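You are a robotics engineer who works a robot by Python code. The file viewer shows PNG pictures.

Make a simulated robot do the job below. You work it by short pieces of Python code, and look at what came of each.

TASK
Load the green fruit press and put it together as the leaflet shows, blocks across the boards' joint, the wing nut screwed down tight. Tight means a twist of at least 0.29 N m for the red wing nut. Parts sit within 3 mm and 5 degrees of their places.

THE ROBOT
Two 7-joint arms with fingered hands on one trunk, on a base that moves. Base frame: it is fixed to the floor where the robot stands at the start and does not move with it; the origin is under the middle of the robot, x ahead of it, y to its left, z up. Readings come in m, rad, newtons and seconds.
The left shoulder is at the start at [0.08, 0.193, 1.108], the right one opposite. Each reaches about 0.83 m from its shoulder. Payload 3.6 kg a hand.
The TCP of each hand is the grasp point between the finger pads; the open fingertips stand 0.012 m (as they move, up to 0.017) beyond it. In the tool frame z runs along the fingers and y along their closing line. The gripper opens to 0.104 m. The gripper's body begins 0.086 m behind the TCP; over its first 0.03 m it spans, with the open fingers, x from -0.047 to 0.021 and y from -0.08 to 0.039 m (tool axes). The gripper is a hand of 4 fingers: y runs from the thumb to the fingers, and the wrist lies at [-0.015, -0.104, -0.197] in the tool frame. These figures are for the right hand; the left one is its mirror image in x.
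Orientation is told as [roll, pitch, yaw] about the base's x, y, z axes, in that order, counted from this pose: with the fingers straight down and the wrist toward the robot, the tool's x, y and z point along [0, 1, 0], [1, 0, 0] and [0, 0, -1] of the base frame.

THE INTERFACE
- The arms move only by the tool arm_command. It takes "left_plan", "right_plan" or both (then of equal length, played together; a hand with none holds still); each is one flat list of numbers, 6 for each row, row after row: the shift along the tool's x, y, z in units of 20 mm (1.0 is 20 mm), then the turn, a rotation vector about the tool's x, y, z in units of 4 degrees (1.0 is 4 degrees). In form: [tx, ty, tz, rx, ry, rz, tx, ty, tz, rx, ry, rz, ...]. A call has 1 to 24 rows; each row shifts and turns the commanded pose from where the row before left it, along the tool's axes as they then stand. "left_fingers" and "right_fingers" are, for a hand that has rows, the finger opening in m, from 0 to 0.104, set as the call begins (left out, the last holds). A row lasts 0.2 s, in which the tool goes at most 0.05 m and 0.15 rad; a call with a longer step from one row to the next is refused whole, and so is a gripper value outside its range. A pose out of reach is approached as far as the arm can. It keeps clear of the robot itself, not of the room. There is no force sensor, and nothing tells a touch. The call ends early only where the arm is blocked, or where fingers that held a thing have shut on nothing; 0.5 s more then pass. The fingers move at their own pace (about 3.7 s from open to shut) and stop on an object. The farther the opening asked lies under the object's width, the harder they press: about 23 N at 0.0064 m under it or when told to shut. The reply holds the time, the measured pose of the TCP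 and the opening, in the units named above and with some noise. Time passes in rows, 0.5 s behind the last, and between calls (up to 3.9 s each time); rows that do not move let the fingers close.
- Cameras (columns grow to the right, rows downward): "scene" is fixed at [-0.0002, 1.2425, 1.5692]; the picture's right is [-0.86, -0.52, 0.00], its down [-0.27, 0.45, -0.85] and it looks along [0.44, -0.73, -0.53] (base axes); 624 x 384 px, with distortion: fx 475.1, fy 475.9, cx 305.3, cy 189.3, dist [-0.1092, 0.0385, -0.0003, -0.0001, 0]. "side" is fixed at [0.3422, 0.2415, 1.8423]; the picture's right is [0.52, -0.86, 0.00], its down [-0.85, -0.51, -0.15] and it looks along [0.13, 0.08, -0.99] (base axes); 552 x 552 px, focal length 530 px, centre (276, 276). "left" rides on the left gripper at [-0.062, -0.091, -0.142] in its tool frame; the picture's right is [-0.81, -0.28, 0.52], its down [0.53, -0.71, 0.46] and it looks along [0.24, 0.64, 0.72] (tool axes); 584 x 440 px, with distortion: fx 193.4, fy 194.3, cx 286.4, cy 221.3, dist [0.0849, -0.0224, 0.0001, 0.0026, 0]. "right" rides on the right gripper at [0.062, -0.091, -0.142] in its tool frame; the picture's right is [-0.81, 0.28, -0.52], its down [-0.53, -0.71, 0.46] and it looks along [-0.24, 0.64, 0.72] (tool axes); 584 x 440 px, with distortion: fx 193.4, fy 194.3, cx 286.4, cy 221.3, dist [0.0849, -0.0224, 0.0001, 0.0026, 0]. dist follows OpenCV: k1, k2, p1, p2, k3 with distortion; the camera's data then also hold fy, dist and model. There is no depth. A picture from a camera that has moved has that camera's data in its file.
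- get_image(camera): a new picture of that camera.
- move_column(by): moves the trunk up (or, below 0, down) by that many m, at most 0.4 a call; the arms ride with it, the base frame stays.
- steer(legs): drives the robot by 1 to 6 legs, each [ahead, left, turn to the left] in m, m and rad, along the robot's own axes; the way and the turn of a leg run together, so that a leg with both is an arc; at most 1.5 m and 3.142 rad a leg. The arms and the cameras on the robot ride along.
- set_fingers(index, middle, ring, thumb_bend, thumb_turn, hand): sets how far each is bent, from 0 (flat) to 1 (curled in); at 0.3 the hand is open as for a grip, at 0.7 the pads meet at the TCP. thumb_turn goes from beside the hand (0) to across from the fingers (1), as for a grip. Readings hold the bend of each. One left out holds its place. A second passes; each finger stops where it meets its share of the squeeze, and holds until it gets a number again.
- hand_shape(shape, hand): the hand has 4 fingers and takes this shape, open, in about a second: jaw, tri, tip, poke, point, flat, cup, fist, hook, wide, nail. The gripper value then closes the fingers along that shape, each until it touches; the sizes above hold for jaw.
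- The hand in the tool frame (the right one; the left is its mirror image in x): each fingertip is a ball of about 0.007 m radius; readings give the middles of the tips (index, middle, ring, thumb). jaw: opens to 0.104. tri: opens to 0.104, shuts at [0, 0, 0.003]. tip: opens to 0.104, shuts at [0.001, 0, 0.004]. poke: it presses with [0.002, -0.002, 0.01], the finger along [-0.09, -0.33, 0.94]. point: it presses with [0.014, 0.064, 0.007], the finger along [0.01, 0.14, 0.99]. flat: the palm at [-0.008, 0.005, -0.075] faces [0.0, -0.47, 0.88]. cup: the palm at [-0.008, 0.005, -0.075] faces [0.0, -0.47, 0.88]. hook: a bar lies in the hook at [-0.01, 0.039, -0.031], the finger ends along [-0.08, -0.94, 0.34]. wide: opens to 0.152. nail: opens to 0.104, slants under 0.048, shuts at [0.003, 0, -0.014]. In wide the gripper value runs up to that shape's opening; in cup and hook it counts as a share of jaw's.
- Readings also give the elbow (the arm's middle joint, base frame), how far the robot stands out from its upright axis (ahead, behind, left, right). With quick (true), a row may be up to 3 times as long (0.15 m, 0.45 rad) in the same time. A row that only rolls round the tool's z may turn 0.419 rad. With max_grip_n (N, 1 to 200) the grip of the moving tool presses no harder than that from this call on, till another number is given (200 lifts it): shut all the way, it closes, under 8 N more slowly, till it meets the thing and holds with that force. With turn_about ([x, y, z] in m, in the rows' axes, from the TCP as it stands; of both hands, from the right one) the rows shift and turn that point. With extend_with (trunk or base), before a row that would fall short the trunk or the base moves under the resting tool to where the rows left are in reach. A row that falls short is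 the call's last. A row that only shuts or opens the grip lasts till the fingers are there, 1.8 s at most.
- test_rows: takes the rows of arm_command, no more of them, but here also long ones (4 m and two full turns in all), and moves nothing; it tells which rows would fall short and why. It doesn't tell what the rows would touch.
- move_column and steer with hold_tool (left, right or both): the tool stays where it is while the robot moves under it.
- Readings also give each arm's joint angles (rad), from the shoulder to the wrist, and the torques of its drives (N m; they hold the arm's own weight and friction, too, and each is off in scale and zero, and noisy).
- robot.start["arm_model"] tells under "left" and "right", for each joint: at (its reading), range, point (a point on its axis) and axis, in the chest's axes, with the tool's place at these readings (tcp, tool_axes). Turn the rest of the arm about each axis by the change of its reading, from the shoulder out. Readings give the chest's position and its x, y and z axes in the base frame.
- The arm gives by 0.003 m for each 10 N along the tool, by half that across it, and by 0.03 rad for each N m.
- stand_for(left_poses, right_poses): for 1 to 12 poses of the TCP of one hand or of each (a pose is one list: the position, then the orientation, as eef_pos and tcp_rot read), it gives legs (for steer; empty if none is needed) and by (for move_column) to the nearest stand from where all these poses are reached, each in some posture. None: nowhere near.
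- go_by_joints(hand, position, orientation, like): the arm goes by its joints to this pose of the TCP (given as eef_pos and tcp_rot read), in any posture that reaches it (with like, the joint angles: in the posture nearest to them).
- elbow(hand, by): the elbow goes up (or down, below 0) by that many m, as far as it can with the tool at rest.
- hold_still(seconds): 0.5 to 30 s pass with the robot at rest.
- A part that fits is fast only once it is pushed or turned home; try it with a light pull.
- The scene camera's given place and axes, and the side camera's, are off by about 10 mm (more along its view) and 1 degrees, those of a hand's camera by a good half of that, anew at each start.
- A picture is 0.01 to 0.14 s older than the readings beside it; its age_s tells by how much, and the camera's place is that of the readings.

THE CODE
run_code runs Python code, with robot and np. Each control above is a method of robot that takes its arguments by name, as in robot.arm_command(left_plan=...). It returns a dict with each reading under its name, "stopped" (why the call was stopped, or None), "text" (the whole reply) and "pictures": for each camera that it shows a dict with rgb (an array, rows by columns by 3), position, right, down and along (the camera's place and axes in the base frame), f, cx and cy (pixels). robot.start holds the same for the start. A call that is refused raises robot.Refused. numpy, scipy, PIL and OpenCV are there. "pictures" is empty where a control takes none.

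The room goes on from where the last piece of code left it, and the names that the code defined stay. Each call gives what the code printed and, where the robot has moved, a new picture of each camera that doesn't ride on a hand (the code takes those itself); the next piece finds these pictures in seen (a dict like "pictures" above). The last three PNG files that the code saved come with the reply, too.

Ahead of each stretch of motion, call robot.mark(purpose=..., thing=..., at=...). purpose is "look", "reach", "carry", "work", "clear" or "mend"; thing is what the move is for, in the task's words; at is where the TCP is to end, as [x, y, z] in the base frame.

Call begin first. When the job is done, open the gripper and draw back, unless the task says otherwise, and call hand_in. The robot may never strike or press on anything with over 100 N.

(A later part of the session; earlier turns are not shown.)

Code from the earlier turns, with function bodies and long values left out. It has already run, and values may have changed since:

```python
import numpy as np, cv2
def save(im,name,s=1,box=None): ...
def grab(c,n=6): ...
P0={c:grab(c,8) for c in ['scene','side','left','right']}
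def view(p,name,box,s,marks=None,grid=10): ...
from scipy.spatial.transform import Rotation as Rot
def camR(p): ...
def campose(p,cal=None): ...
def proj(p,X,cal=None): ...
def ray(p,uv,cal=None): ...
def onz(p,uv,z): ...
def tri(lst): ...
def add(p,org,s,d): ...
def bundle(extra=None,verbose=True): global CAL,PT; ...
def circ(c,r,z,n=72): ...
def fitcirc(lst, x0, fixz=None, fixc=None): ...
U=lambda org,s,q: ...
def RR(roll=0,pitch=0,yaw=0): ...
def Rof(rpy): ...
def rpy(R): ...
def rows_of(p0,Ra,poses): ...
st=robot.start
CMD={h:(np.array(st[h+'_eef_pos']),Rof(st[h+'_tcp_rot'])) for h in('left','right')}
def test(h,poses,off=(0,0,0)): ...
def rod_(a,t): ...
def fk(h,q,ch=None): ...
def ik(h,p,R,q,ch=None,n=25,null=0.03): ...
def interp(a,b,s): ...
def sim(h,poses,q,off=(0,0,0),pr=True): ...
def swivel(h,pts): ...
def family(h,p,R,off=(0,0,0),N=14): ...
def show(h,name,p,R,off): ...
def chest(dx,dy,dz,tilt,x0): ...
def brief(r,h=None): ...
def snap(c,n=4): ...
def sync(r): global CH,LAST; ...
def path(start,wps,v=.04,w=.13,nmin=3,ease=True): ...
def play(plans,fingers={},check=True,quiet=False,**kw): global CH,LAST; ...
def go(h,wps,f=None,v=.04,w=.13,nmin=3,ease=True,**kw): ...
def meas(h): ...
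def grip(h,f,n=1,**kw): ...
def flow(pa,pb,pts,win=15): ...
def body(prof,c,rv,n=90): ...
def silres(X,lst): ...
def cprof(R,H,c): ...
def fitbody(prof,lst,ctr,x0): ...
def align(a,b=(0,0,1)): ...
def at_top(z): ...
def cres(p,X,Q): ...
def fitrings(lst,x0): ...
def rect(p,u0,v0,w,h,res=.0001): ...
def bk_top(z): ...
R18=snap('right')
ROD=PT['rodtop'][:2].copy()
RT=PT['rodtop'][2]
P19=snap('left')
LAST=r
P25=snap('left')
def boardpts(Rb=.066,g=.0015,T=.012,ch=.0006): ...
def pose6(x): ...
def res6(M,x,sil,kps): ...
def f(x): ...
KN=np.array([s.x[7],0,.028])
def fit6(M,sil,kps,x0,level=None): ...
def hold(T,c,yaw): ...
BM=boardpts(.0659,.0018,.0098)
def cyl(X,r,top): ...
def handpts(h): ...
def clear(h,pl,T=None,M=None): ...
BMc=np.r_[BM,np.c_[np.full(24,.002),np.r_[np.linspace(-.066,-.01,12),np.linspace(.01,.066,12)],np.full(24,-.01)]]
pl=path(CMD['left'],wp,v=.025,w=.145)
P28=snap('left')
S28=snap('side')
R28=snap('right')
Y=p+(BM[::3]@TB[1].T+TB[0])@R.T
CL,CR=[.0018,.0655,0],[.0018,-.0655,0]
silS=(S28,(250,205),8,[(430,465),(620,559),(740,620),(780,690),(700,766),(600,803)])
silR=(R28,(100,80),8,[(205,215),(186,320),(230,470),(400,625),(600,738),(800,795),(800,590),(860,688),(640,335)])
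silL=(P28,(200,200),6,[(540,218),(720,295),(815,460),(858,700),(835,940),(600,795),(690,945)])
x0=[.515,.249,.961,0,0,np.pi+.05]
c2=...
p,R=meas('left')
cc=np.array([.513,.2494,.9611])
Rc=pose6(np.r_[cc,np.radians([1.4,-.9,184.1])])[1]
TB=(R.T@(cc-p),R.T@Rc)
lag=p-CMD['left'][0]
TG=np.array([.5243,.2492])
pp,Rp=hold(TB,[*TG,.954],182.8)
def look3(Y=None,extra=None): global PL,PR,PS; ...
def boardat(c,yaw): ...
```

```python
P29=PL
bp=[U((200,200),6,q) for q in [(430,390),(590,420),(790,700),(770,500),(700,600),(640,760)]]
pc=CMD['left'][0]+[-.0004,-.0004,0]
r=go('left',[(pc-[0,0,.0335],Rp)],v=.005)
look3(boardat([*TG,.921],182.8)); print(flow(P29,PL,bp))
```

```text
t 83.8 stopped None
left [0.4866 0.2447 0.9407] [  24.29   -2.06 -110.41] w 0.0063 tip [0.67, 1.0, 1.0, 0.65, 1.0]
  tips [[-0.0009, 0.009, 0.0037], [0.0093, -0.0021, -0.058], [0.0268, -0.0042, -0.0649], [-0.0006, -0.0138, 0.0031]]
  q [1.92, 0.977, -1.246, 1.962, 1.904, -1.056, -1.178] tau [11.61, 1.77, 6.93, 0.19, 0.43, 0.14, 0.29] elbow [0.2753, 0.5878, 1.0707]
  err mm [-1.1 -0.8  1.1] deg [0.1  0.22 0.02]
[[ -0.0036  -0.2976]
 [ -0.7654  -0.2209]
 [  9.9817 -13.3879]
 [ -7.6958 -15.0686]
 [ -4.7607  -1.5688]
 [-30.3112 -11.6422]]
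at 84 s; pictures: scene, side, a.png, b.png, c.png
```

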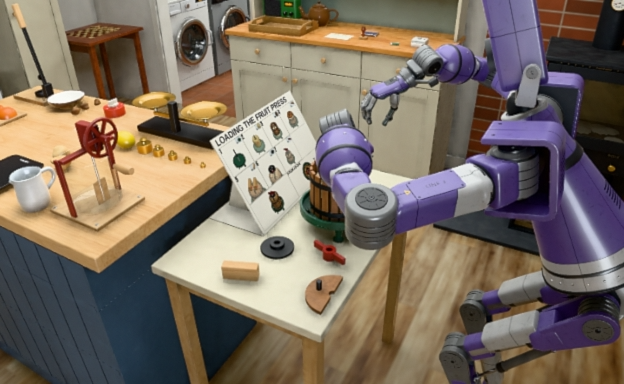

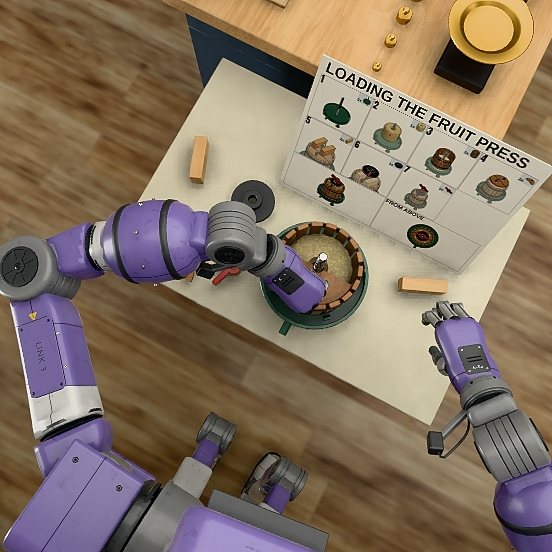

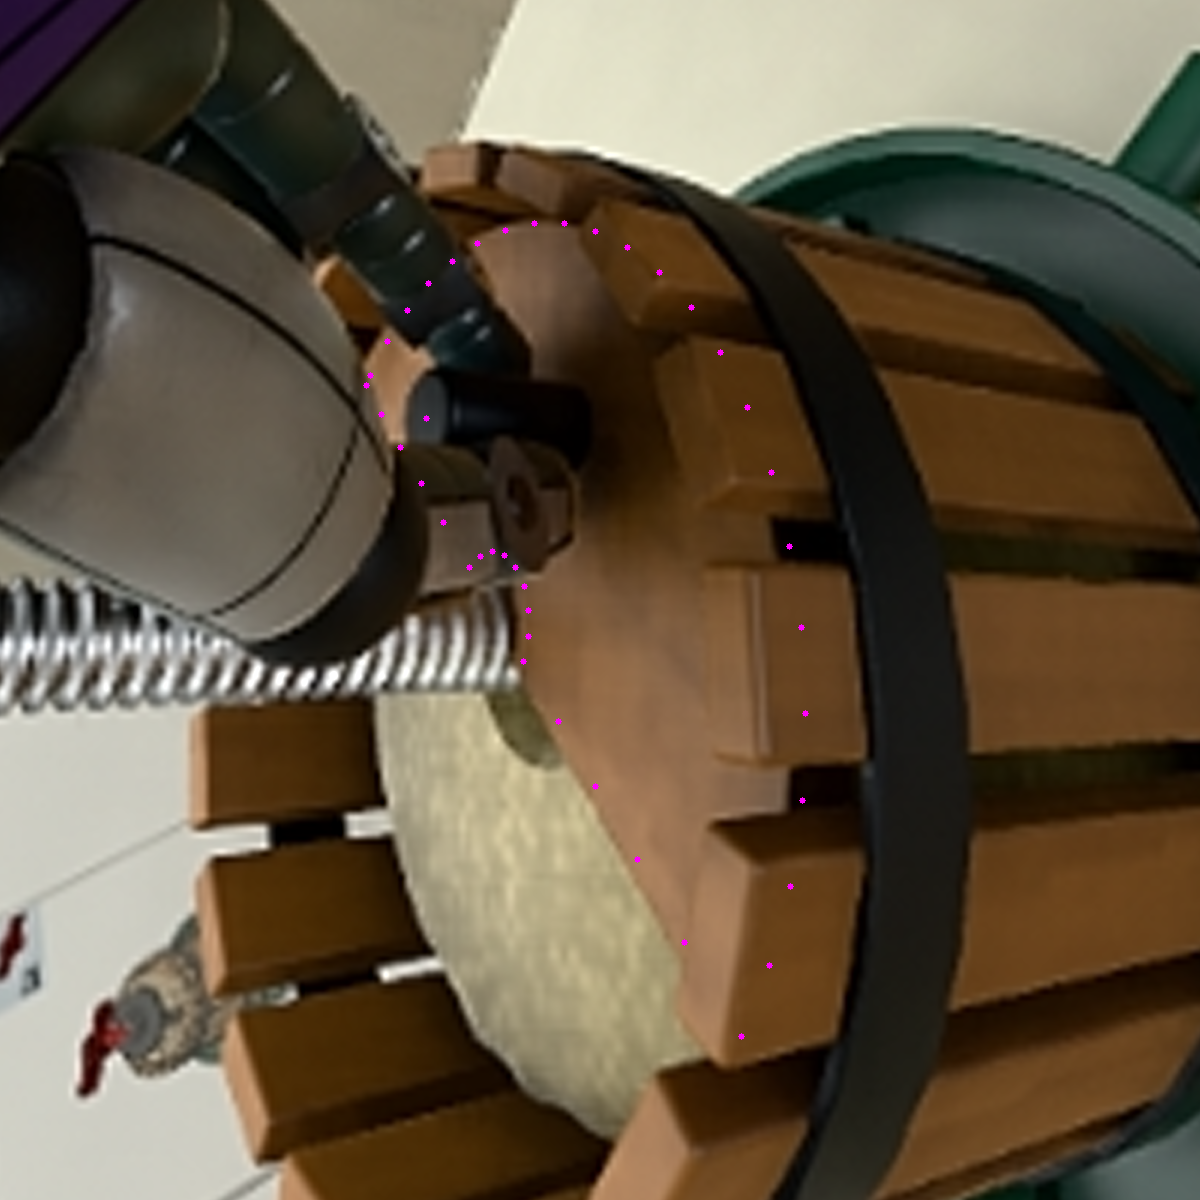

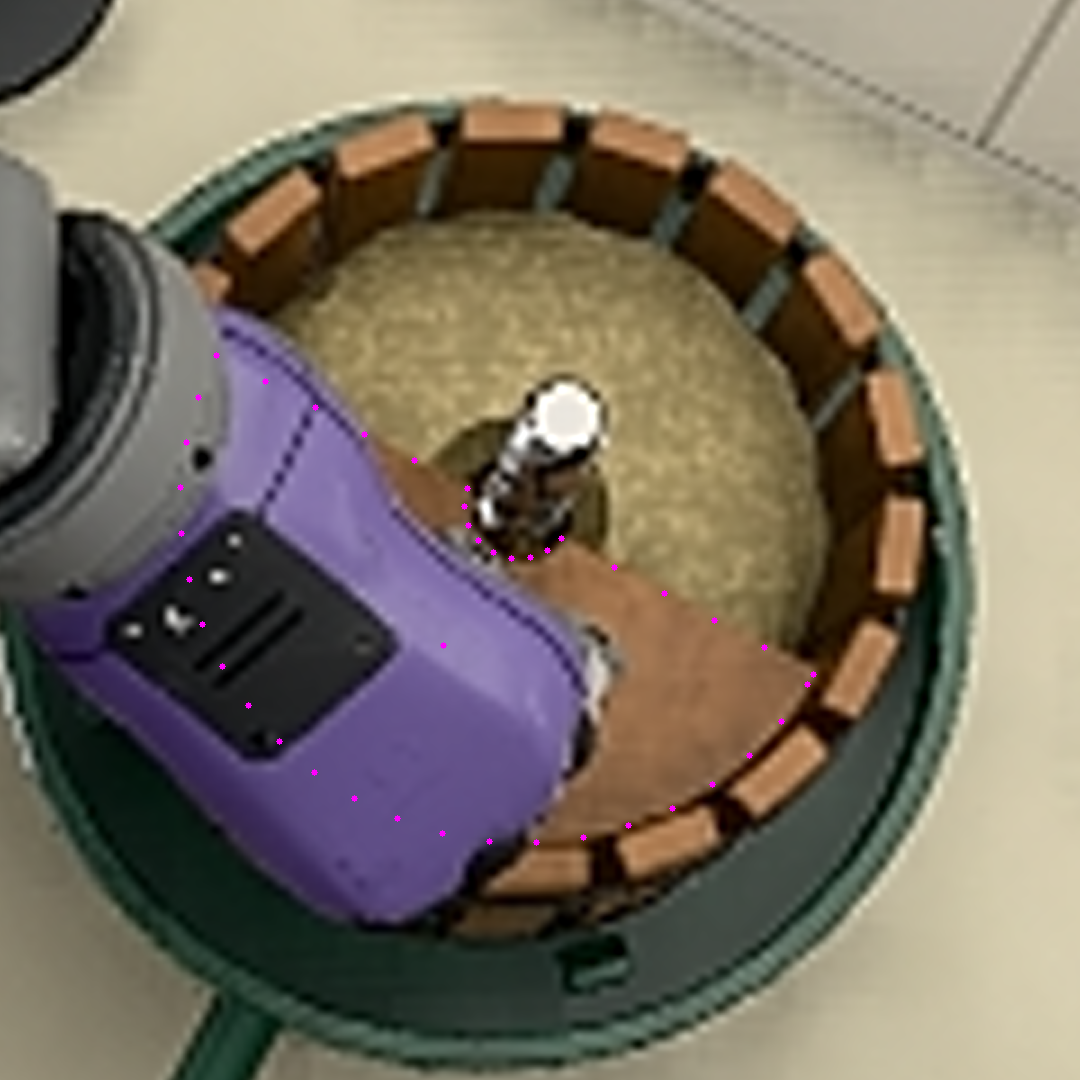

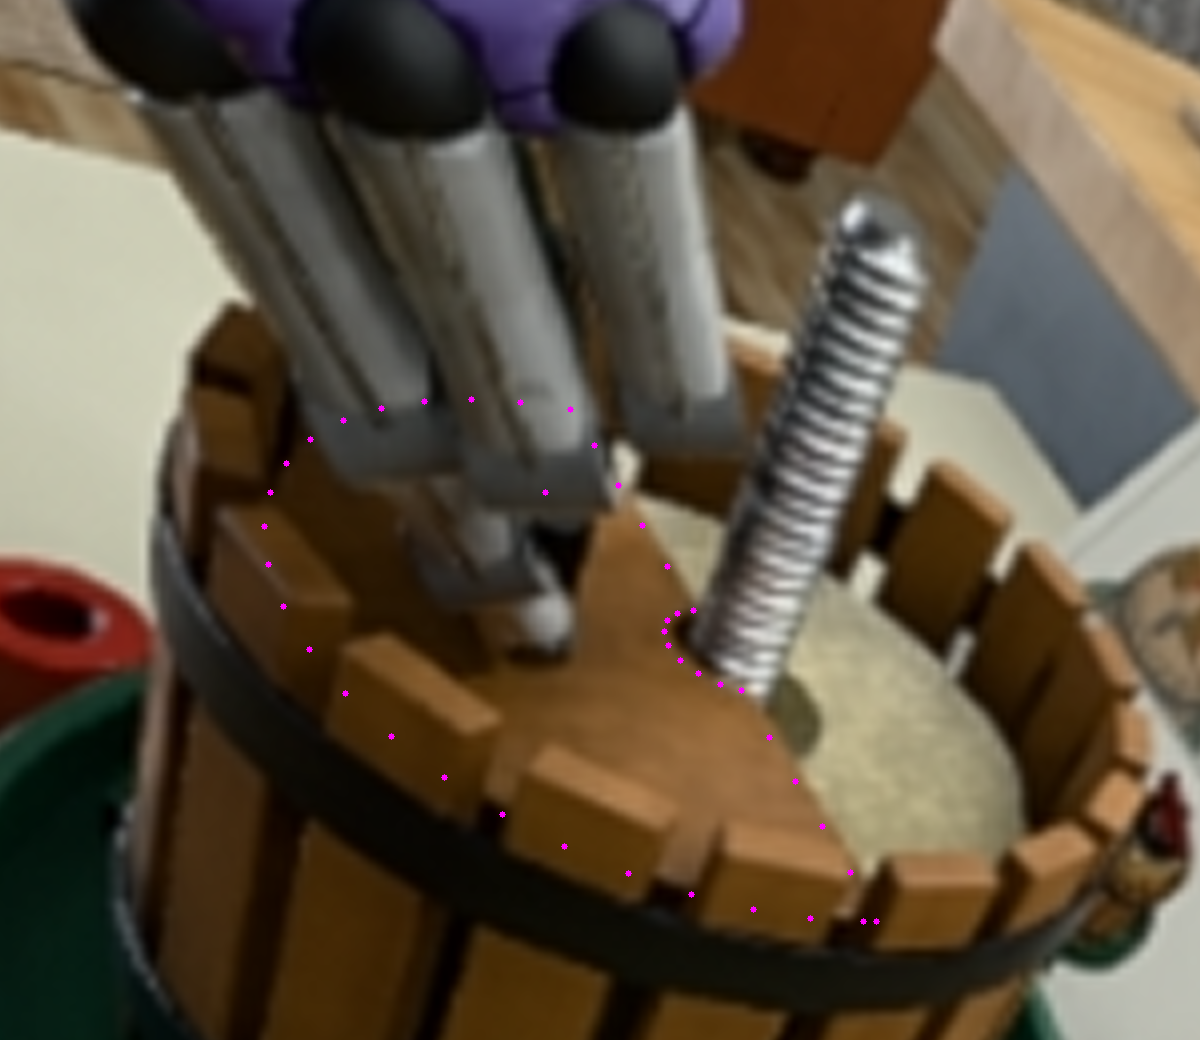

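```python
pc=CMD['left'][0]
robot.mark(purpose='clear',thing='first board',at=[float(x) for x in pc+[-.01,0,.05]])
r=grip('left',0.03,1)
assert r['left_width']>.024
K2=np.array([.4219,.5242,.7958])
Rk=RR(-10,0,-70); gk=np.array([K2[0],K2[1],.7835])-Rk@np.array([0,-.0028,.004])
wp=[(pc+[-.008,0,.045],Rp),([.44,.36,.975],RR(10,0,-90)),(gk+[0,-.005,.06],Rk),(gk,Rk)]
pl=path(CMD['left'],wp,v=.025,w=.1); clear('left',pl)
robot.mark(purpose='reach',thing='second board',at=[float(x) for x in gk])
r=play({'left':pl})
P30=snap('left'); p,R=meas('left'); C30=snap('scene'); S30=snap('side'); R30=snap('right')
tips=p+np.array(LAST['left_fingertips'])@R.T
view(P30,'a.png',(230,200,340,310),10,marks=proj(P30,np.r_[tips,[K2,(tips[0]+tips[3])/2]]))
view(S30,'b.png',(260,210,380,330),9,marks=proj(S30,boardat([*TG,.921],182.8)))
view(R30,'c.png',(0,50,110,150),10,marks=proj(R30,tips))
```

```text
t 85.5 stopped None
left [0.4865 0.2447 0.9405] [  24.41   -2.01 -110.58] w 0.0303 tip [0.58, 0.94, 0.95, 0.59, 1.0]
  tips [[-0.0002, 0.022, 0.0043], [0.0086, -0.0042, -0.0487], [0.0247, -0.0076, -0.055], [-0.0003, -0.0234, 0.0024]]
  q [1.92, 0.977, -1.248, 1.962, 1.904, -1.058, -1.178] tau [11.81, 1.57, 7.46, -0.04, 0.43, 0.28, 0.2] elbow [0.2753, 0.5878, 1.0707]
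  err mm [-1.2 -0.8  0.9] deg [ 0.11  0.09 -0.15]
[0.487 0.246 0.949] yaw -110 hand: rod 0.012 basket -0.002
[0.484 0.246 0.968] yaw -110 hand: rod 0.015 basket 0.017
[0.475 0.25  0.984] yaw -110 hand: rod 0.030 basket 0.033
[0.465 0.272 0.983] yaw -106 hand: rod 0.039 basket 0.032
[0.457 0.294 0.981] yaw -101 hand: rod 0.044 basket 0.030
[0.45  0.317 0.98 ] yaw  -97 hand: rod 0.056 basket 0.029
[0.444 0.34  0.977] yaw  -93 hand: rod 0.073 basket 0.036
[0.439 0.364 0.974] yaw  -89 hand: rod 0.092 basket 0.049
[0.436 0.386 0.968] yaw  -86 hand: rod 0.112 basket 0.063
[0.433 0.408 0.959] yaw  -83 hand: rod 0.129 basket 0.080
[0.431 0.429 0.947] yaw  -80 hand: rod 0.147 basket 0.093
[0.429 0.449 0.934] yaw  -78 hand: rod 0.166 basket 0.107
[0.427 0.468 0.919] yaw  -75 hand: rod 0.185 basket 0.124
[0.426 0.485 0.903] yaw  -73 hand: rod 0.204 basket 0.137
[0.425 0.5   0.884] yaw  -72 hand: rod 0.220 basket 0.150
[0.424 0.512 0.863] yaw  -70 hand: rod 0.231 basket 0.161
[0.424 0.518 0.84 ] yaw  -70 hand: rod 0.236 basket 0.166
[0.424 0.521 0.816] yaw  -70 hand: rod 0.239 basket 0.169
[0.424 0.522 0.797] yaw  -70 hand: rod 0.240 basket 0.170
[0.424 0.522 0.787] yaw  -70 hand: rod 0.240 basket 0.170
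t 90.0 stopped None
left [0.4244 0.5214 0.7896] [-10.08  -0.11 -70.24] w 0.0302 tip [0.58, 0.93, 0.95, 0.59, 1.0]
  tips [[-0.0002, 0.022, 0.0043], [0.0093, -0.0036, -0.0474], [0.0247, -0.0076, -0.055], [-0.0003, -0.0234, 0.0024]]
  q [1.684, 1.381, -1.452, 1.513, 2.217, -1.159, -1.292] tau [7.98, 5.76, 6.79, 0.2, 0.62, -0.27, 0.25] elbow [0.162, 0.6467, 1.0751]
  err mm [ 0.9 -0.4  2.2] deg [-0.14  0.04 -0.24]
at 90 s; pictures: scene, side, a.png, b.png, c.png
```

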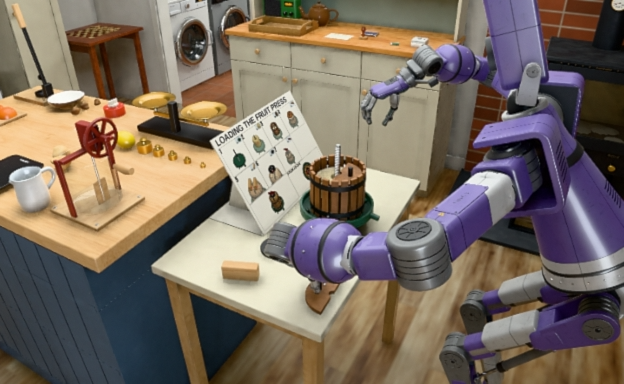

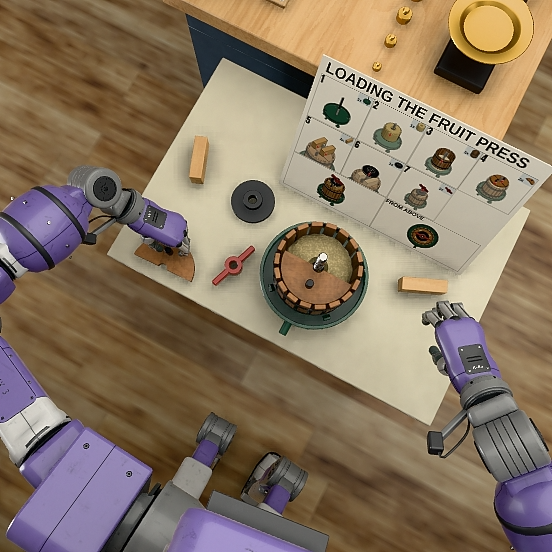

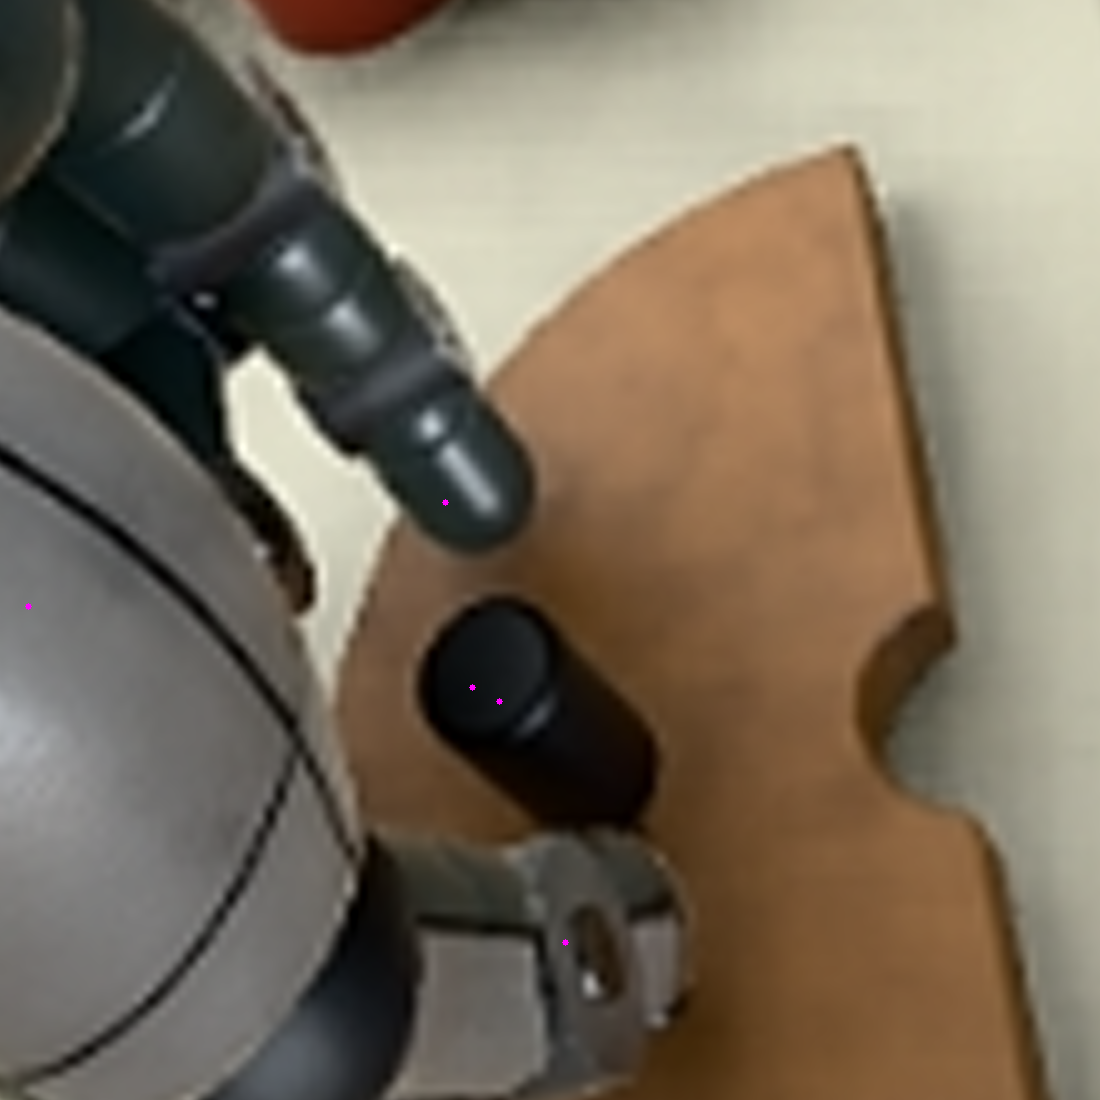

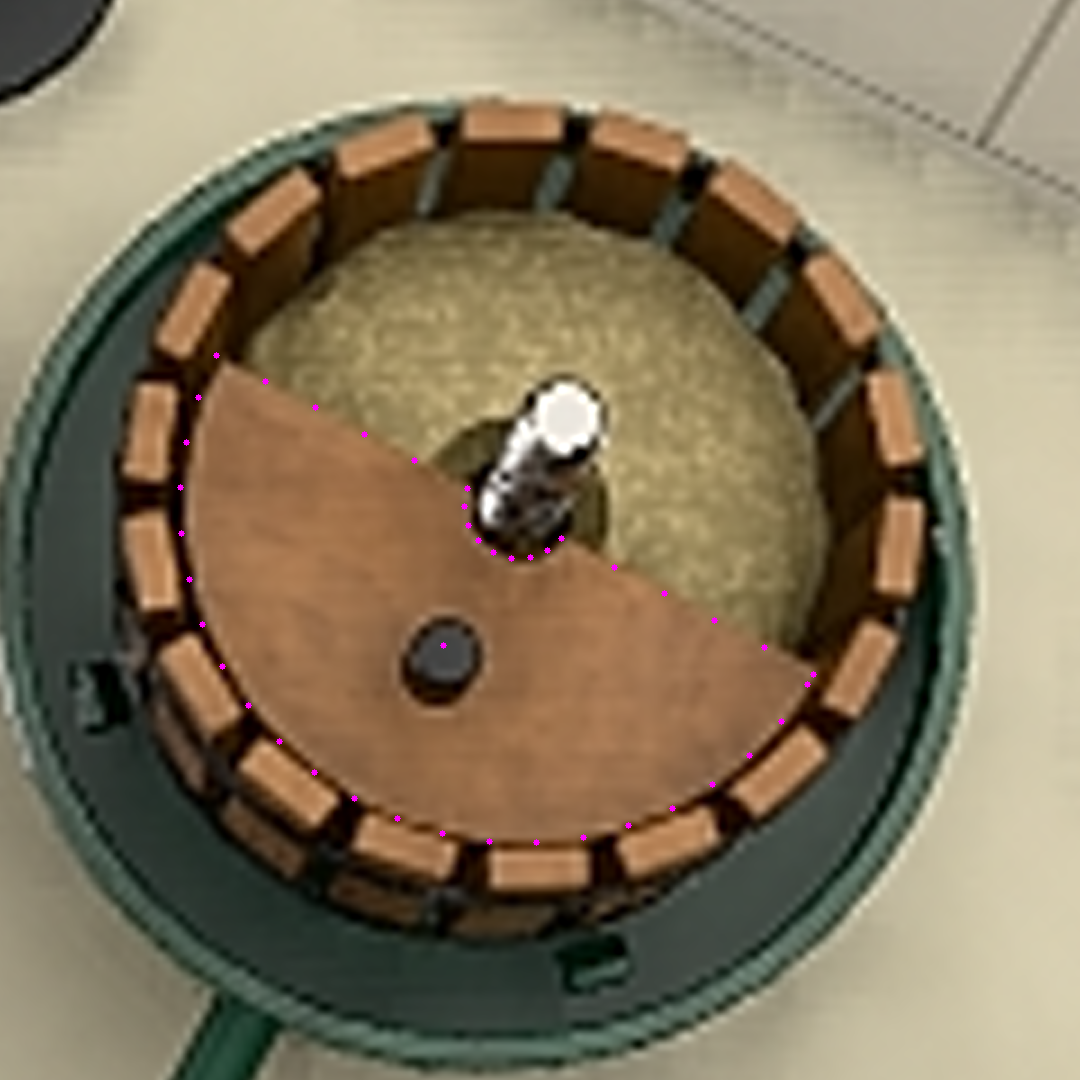

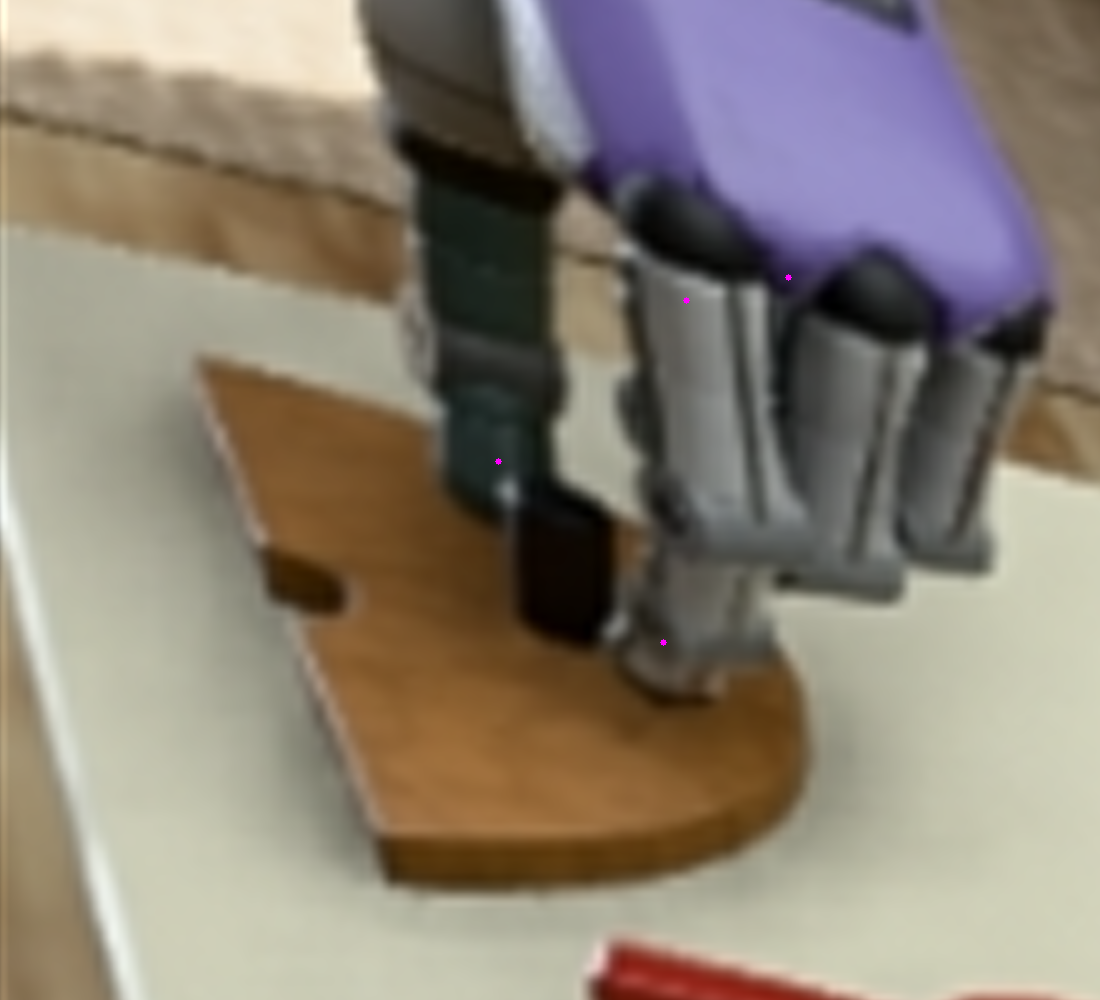

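```python
CT={}
for h in('left','right'):
    p0,R0_=np.array(st[h+'_eef_pos']),Rof(st[h+'_tcp_rot']); CT[h]=(R0_.T@(P0[h]['position']-p0),R0_.T@camR(P0[h])); print(CT[h][0])
def tcp_of(P):
    t,Rc=CT[P['cam']]; Rt=camR(P)@Rc.T; return np.array(P['position'])-Rt@t,Rt
p2,R2=tcp_of(P30); print(p2,p,np.degrees(rpy(R2)),tcp_of(P25)[0],tcp_of(P28)[0],tcp_of(P19)[0])
Hh=RR(0,0,-70); mid=p2+R2@np.array([-.0003,-.0028,.0037])
for nm,X in [('L z',onz(P30,U((230,200),10,(490,668)),.7958)),('L+R',tri([(P30,U((230,200),10,(490,668))),(R18,U((30,20),4,(104,319)))])),('K2',K2)]:
    print(nm,X,Hh.T@(X-mid))
print(onz(P30,U((230,200),10,(850,147)),.768)-PT['b2R'])
print((proj(P30,p2+np.array(LAST['left_fingertips'])@R2.T)-(230,200))*10)
```

```text
[-0.0611 -0.0899 -0.143 ]
[ 0.0617 -0.0886 -0.1443]
[0.4211 0.5204 0.7884] [0.4244 0.5214 0.7896] [-10.1646  -0.107  -70.1844] [0.5089 0.5685 0.7874] [0.4755 0.2458 0.9785] [0.5071 0.5617 0.8247]
L z [0.4203 0.5226 0.7958] [ 0.0009  0.0004 -0.011 ]
L+R [0.421  0.5225 0.7956] [ 0.0016  0.0008 -0.0107]
K2 [0.4219 0.5242 0.7958] [ 0.003  -0.0005 -0.011 ]
[-0.0009 -0.0025  0.0001]
[[ 480.69    494.1379]
 [  77.9434  595.0294]
 [-159.9865  719.7361]
 [ 607.1948  930.8155]]
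at 90 s; pictures: none, as the robot has not moved
```

```python
CT['left']=(np.array([-.0617,-.0906,-.1424]),CT['left'][1]); CT['right']=(np.array([.0617,-.0906,-.1424]),CT['right'][1])
gk=gk+Hh[:,0]*.001
r=play({'left':[(gk,Rk)]*7},{'left':0.0},check=False,max_grip_n=12)
t=np.array(r['left_fingertips']); d=t[0]-t[3]; print(d)
assert .022<d[1]<.027 and abs(d[0])<.004
robot.mark(purpose='carry',thing='second board',at=[.562,.249,.941])
r=go('left',[(gk+[.003,-.005,.05],Rk)],v=.012)
P31=snap('left'); C31=snap('scene'); R31=snap('right'); S31=snap('side')
view(P31,'a.png',(230,190,400,410),5)
view(S31,'b.png',(110,210,210,300),10)
view(R31,'c.png',(0,30,110,130),10)
```

```text
t 91.9 stopped None
left [0.4241 0.522  0.7897] [-10.08  -0.23 -70.19] w 0.0089 tip [0.66, 0.97, 0.99, 0.67, 1.0]
  tips [[-0.001, 0.0108, 0.0038], [0.0093, -0.0026, -0.0531], [0.0247, -0.0067, -0.0617], [0.0001, -0.0125, 0.003]]
  q [1.686, 1.381, -1.449, 1.513, 2.217, -1.162, -1.292] tau [8.27, 5.89, 6.82, -0.02, 0.79, -0.31, 0.13] elbow [0.162, 0.6467, 1.0751]
  err mm [-0.4 -0.1  2.3] deg [-0.24  0.   -0.19]
[-0.0011  0.0233  0.0008]
t 93.5 stopped None
left [0.4266 0.5159 0.8366] [-10.03  -0.11 -70.19] w 0.0087 tip [0.66, 1.0, 1.0, 0.67, 1.0]
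  tips [[-0.001, 0.0108, 0.0038], [0.0082, -0.002, -0.0578], [0.0248, -0.0047, -0.0652], [0.0001, -0.0125, 0.003]]
  q [1.747, 1.419, -1.384, 1.58, 2.189, -1.244, -1.183] tau [8.61, 4.7, 7.46, 0.28, 0.9, -0.34, 0.27] elbow [0.1547, 0.6469, 1.0847]
  err mm [-0.9 -1.2 -0.8] deg [-0.12 -0.01 -0.19]
at 94 s; pictures: scene, side, a.png, b.png, c.png
```

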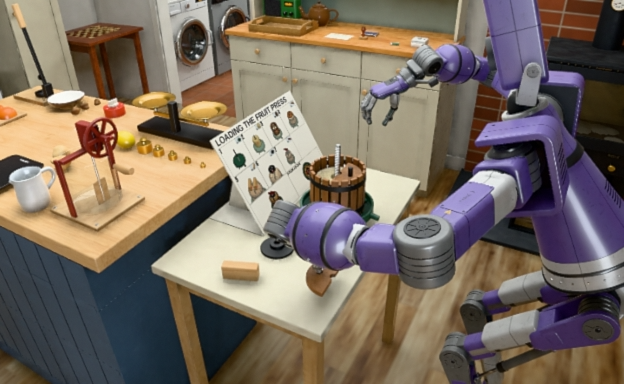

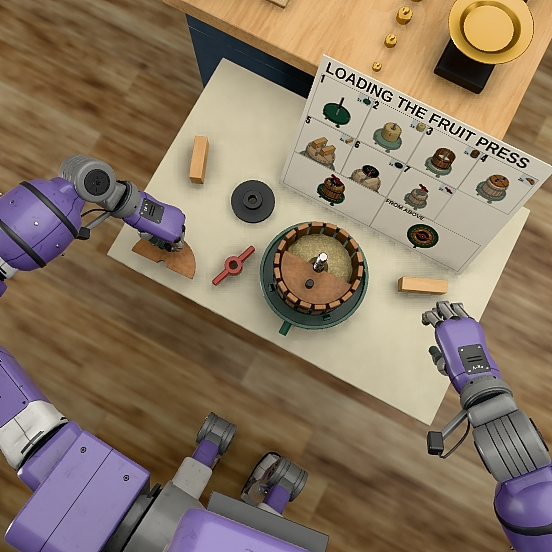

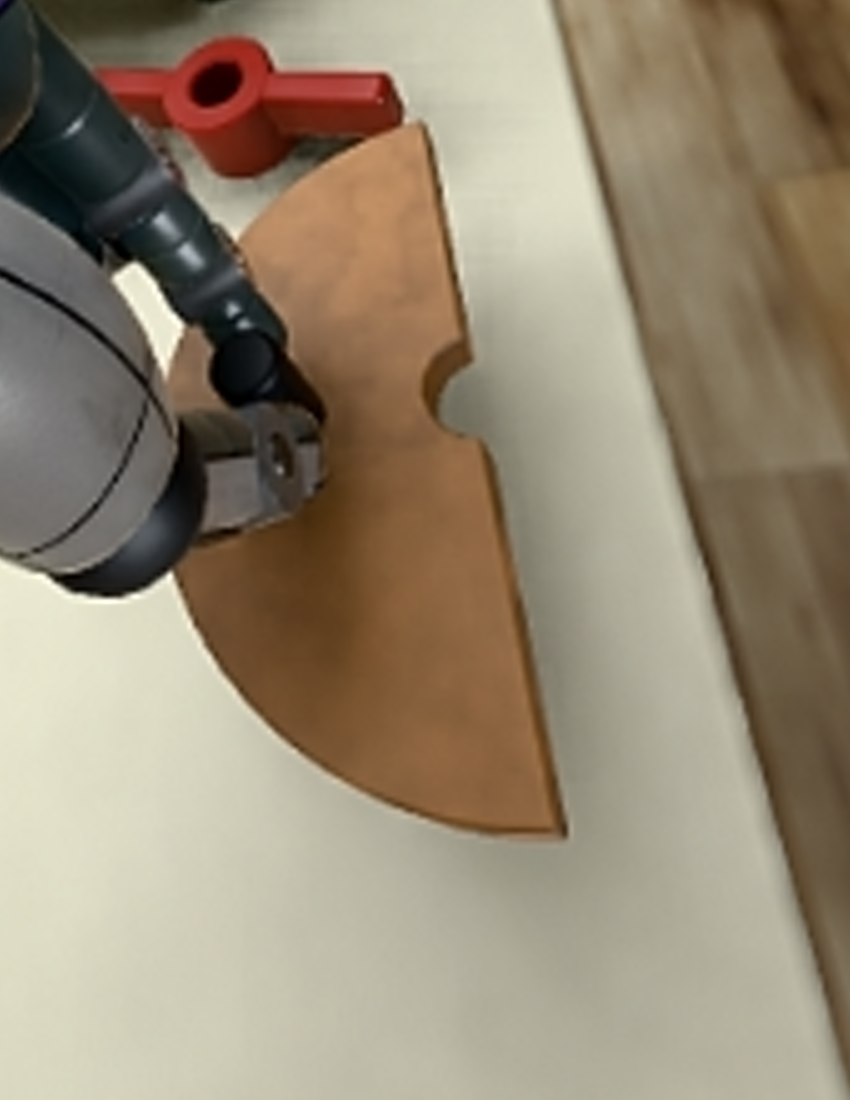

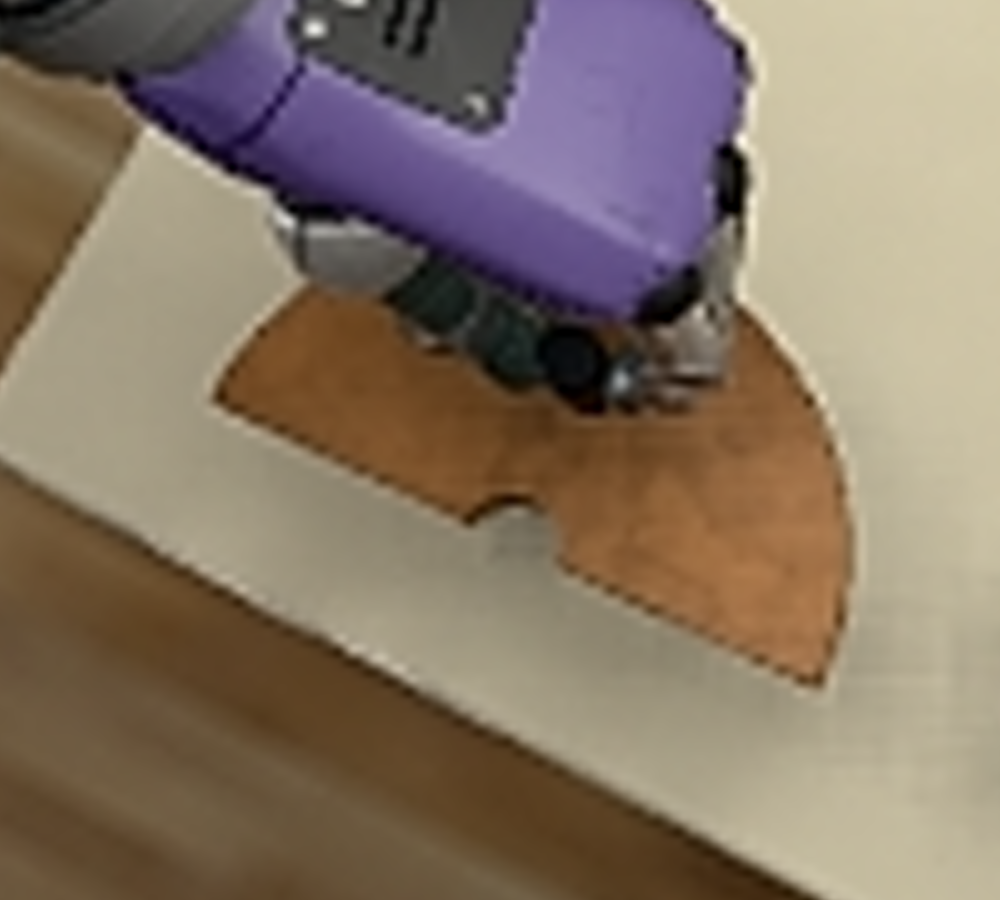

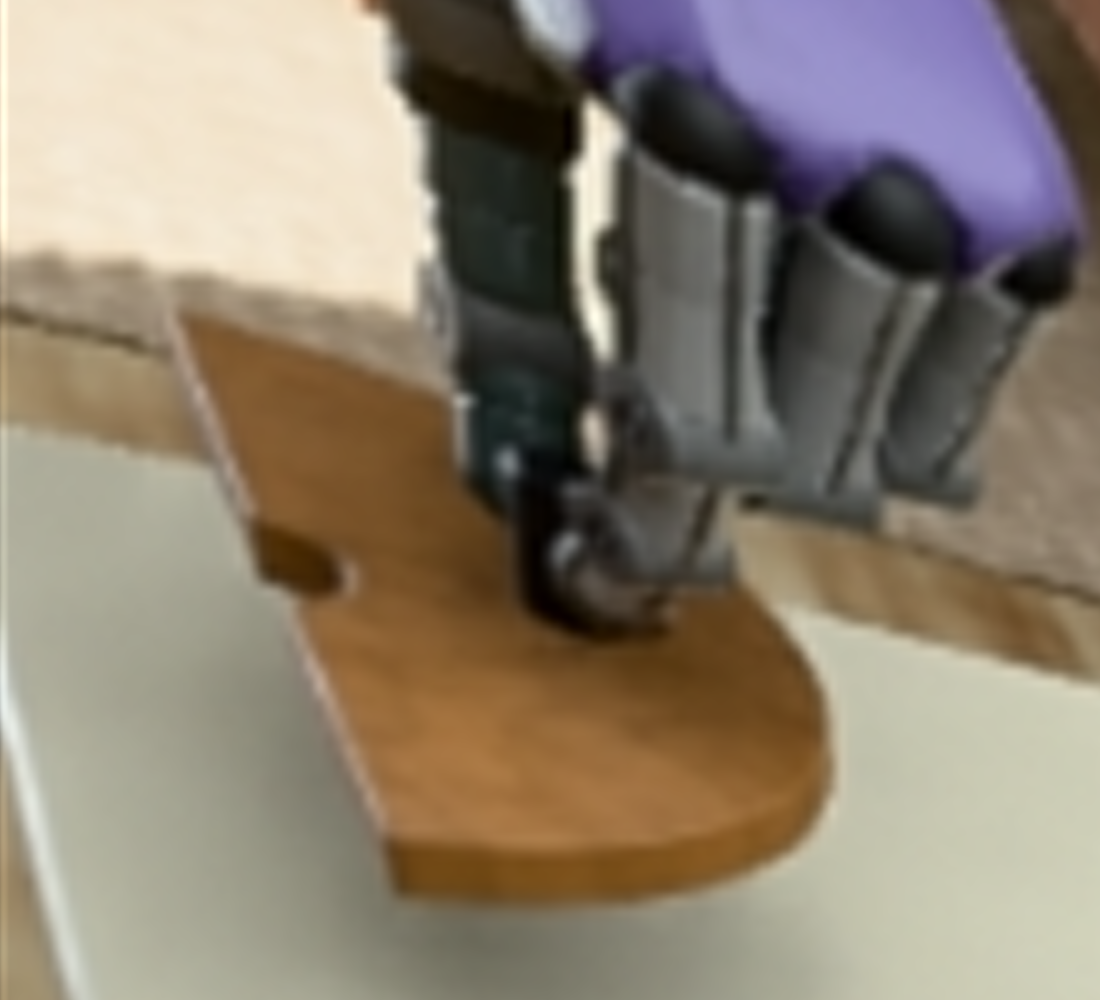

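```python
hs2=(230,190),5,[(330,160),(255,222),(180,340),(200,635),(290,742),(420,818),(520,838),(450,240),(520,590),(552,750)]
cb,Rbd=fit6(BM,[(P31,*hs2),(S31,(110,210),10,[(340,465),(700,636),(265,330),(800,372),(853,540)]),(R31,(0,30),10,[(300,345),(800,645),(832,760),(720,880),(520,905),(205,430),(330,720)])],[(P31,(230,190),5,KN,(243,365)),(S31,(110,210),10,KN,(570,358)),(S31,(110,210),10,CL,(210,402)),(S31,(110,210),10,CR,(820,690))],[.39,.515,.816,0,0,.1],level=.02)
p,R=meas('left'); p=(p+tcp_of(P31)[0])/2; TB=(R.T@(cb-p),R.T@Rbd)
TG2=np.array([.5241,.2492])
pp,Rp=hold(TB,[TG2[0]+.006,TG2[1],.958],2.8); print(pp,np.degrees(rpy(Rp)))
wp=[([.50,.46,.93],Rk),([.575,.36,.985],Rp),(pp+[.016,.012,.003],Rp),(pp,Rp)]
pl=path(CMD['left'],wp,v=.025,w=.1); print(len(pl)); clear('left',pl+[hold(TB,[*TG2,.921],2.8)],TB,BMc)
print(test('left',wp+[hold(TB,[*TG2,.921],2.8)])['text'])
```

```text
pos [0.3879 0.5129 0.8154] tilt [ 1.4 -0.4] yaw 6.5 res [ 0.6  0.5  0.8  1.   0.3  0.8  0.4  0.8  0.7  0.6  0.1  0.4 -0.4  0.1  0.   0.4  0.2  0.1  0.8  1.4 -0.   0.2  0.   0.3 -0.4 -0.1  0.  -0.2 -0.5 -0.8  1.3
 -0.3]
[0.5681 0.2509 0.9791] [-10.885   -1.3321 -73.8291]
18
[0.432 0.514 0.845] yaw  -70 hand: rod 0.230 basket 0.160 | part: rod 0.218 basket 0.148 minz 0.812
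[0.443 0.508 0.86 ] yaw  -70 hand: rod 0.221 basket 0.151 | part: rod 0.208 basket 0.138 minz 0.827
[0.455 0.499 0.878] yaw  -70 hand: rod 0.209 basket 0.140 | part: rod 0.195 basket 0.125 minz 0.845
[0.468 0.489 0.895] yaw  -70 hand: rod 0.197 basket 0.129 | part: rod 0.181 basket 0.111 minz 0.862
[0.482 0.477 0.911] yaw  -70 hand: rod 0.183 basket 0.120 | part: rod 0.165 basket 0.095 minz 0.878
[0.495 0.465 0.926] yaw  -70 hand: rod 0.169 basket 0.113 | part: rod 0.148 basket 0.078 minz 0.892
[0.51  0.451 0.939] yaw  -70 hand: rod 0.154 basket 0.106 | part: rod 0.131 basket 0.061 minz 0.905
[0.524 0.437 0.951] yaw  -71 hand: rod 0.142 basket 0.092 | part: rod 0.114 basket 0.044 minz 0.918
[0.539 0.421 0.962] yaw  -72 hand: rod 0.131 basket 0.079 | part: rod 0.097 basket 0.027 minz 0.930
[0.553 0.405 0.972] yaw  -72 hand: rod 0.121 basket 0.068 | part: rod 0.080 basket 0.010 minz 0.940
[0.565 0.386 0.98 ] yaw  -73 hand: rod 0.112 basket 0.059 | part: rod 0.062 basket 0.008 minz 0.949
[0.574 0.365 0.985] yaw  -74 hand: rod 0.101 basket 0.049 | part: rod 0.043 basket 0.013 minz 0.954
[0.578 0.342 0.985] yaw  -74 hand: rod 0.083 basket 0.038 | part: rod 0.024 basket 0.013 minz 0.954
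[0.581 0.318 0.984] yaw  -74 hand: rod 0.066 basket 0.033 | part: rod 0.015 basket 0.012 minz 0.953
[0.583 0.294 0.984] yaw  -74 hand: rod 0.053 basket 0.032 | part: rod 0.016 basket 0.012 minz 0.953
[0.584 0.271 0.983] yaw  -74 hand: rod 0.046 basket 0.031 | part: rod 0.016 basket 0.011 minz 0.952
[0.576 0.255 0.981] yaw  -74 hand: rod 0.036 basket 0.029 | part: rod 0.009 basket 0.008 minz 0.949
[0.568 0.251 0.979] yaw  -74 hand: rod 0.027 basket 0.028 | part: rod 0.004 basket 0.007 minz 0.948
[0.562 0.251 0.942] yaw  -74 hand: rod 0.021 basket -0.009 | part: rod 0.002 basket -0.030 minz 0.911
every row is in reach
left fingertips at the last pose, as now bent (base frame): [[0.562, 0.239, 0.939], [0.578, 0.259, 0.998], [0.595, 0.266, 1.002], [0.557, 0.261, 0.939]]
at 94 s; pictures: scene, side
```

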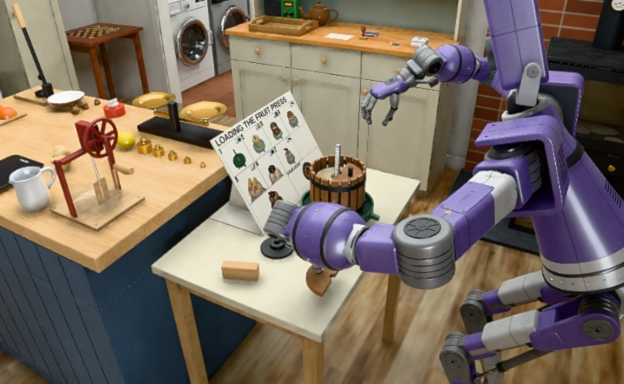

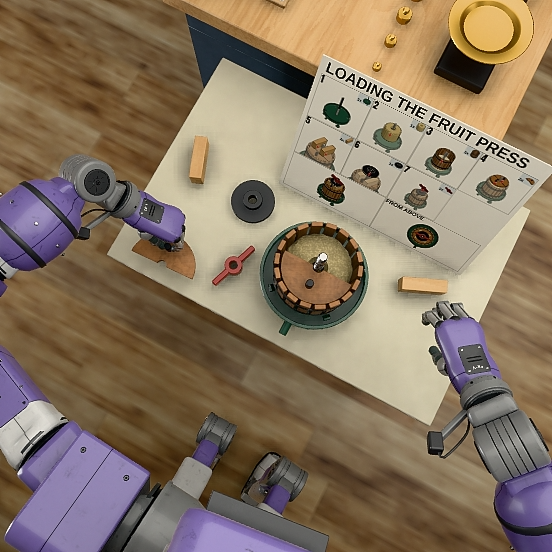

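```python
pp,Rp=hold(TB,[TG2[0]+.003,TG2[1],.9565],2.8)
wp=[([.49,.47,.95],Rk),([.577,.36,1.003],Rp),(pp+[.02,.012,.008],Rp),(pp+[.008,0,.002],Rp),(pp,Rp)]
r=go('left',wp,v=.022,w=.1)
def look3(Y=None,bl=(230,190,400,410),br=(130,70,280,200),bs=(260,205,380,325)):
    global PL,PS,PR
    PL=snap('left'); PS=snap('side'); PR=snap('right')
    view(PL,'a.png',bl,5,marks=None if Y is None else proj(PL,Y))
    view(PS,'b.png',bs,9,marks=None if Y is None else proj(PS,Y))
    view(PR,'c.png',br,8,marks=None if Y is None else proj(PR,Y))
look3(boardat([TG2[0]+.003,TG2[1],.9565],2.8))
```

```text
t 98.4 stopped None
left [0.565  0.2483 0.9789] [-11.    -1.43 -73.68] w 0.0084 tip [0.67, 1.0, 1.0, 0.67, 1.0]
  tips [[-0.001, 0.0108, 0.0038], [0.0078, -0.0021, -0.0584], [0.0253, -0.0041, -0.0658], [0.0001, -0.0134, 0.0034]]
  q [2.108, 0.672, -1.335, 1.335, 2.028, -1.328, -0.579] tau [15.4, -0.08, 7.37, 0.1, 0.76, 0.08, 0.18] elbow [0.3425, 0.5166, 1.1056]
  err mm [-0.1 -2.6  1.3] deg [-0.13  0.08  0.14]
at 98 s; pictures: scene, side, a.png, b.png, c.png
```

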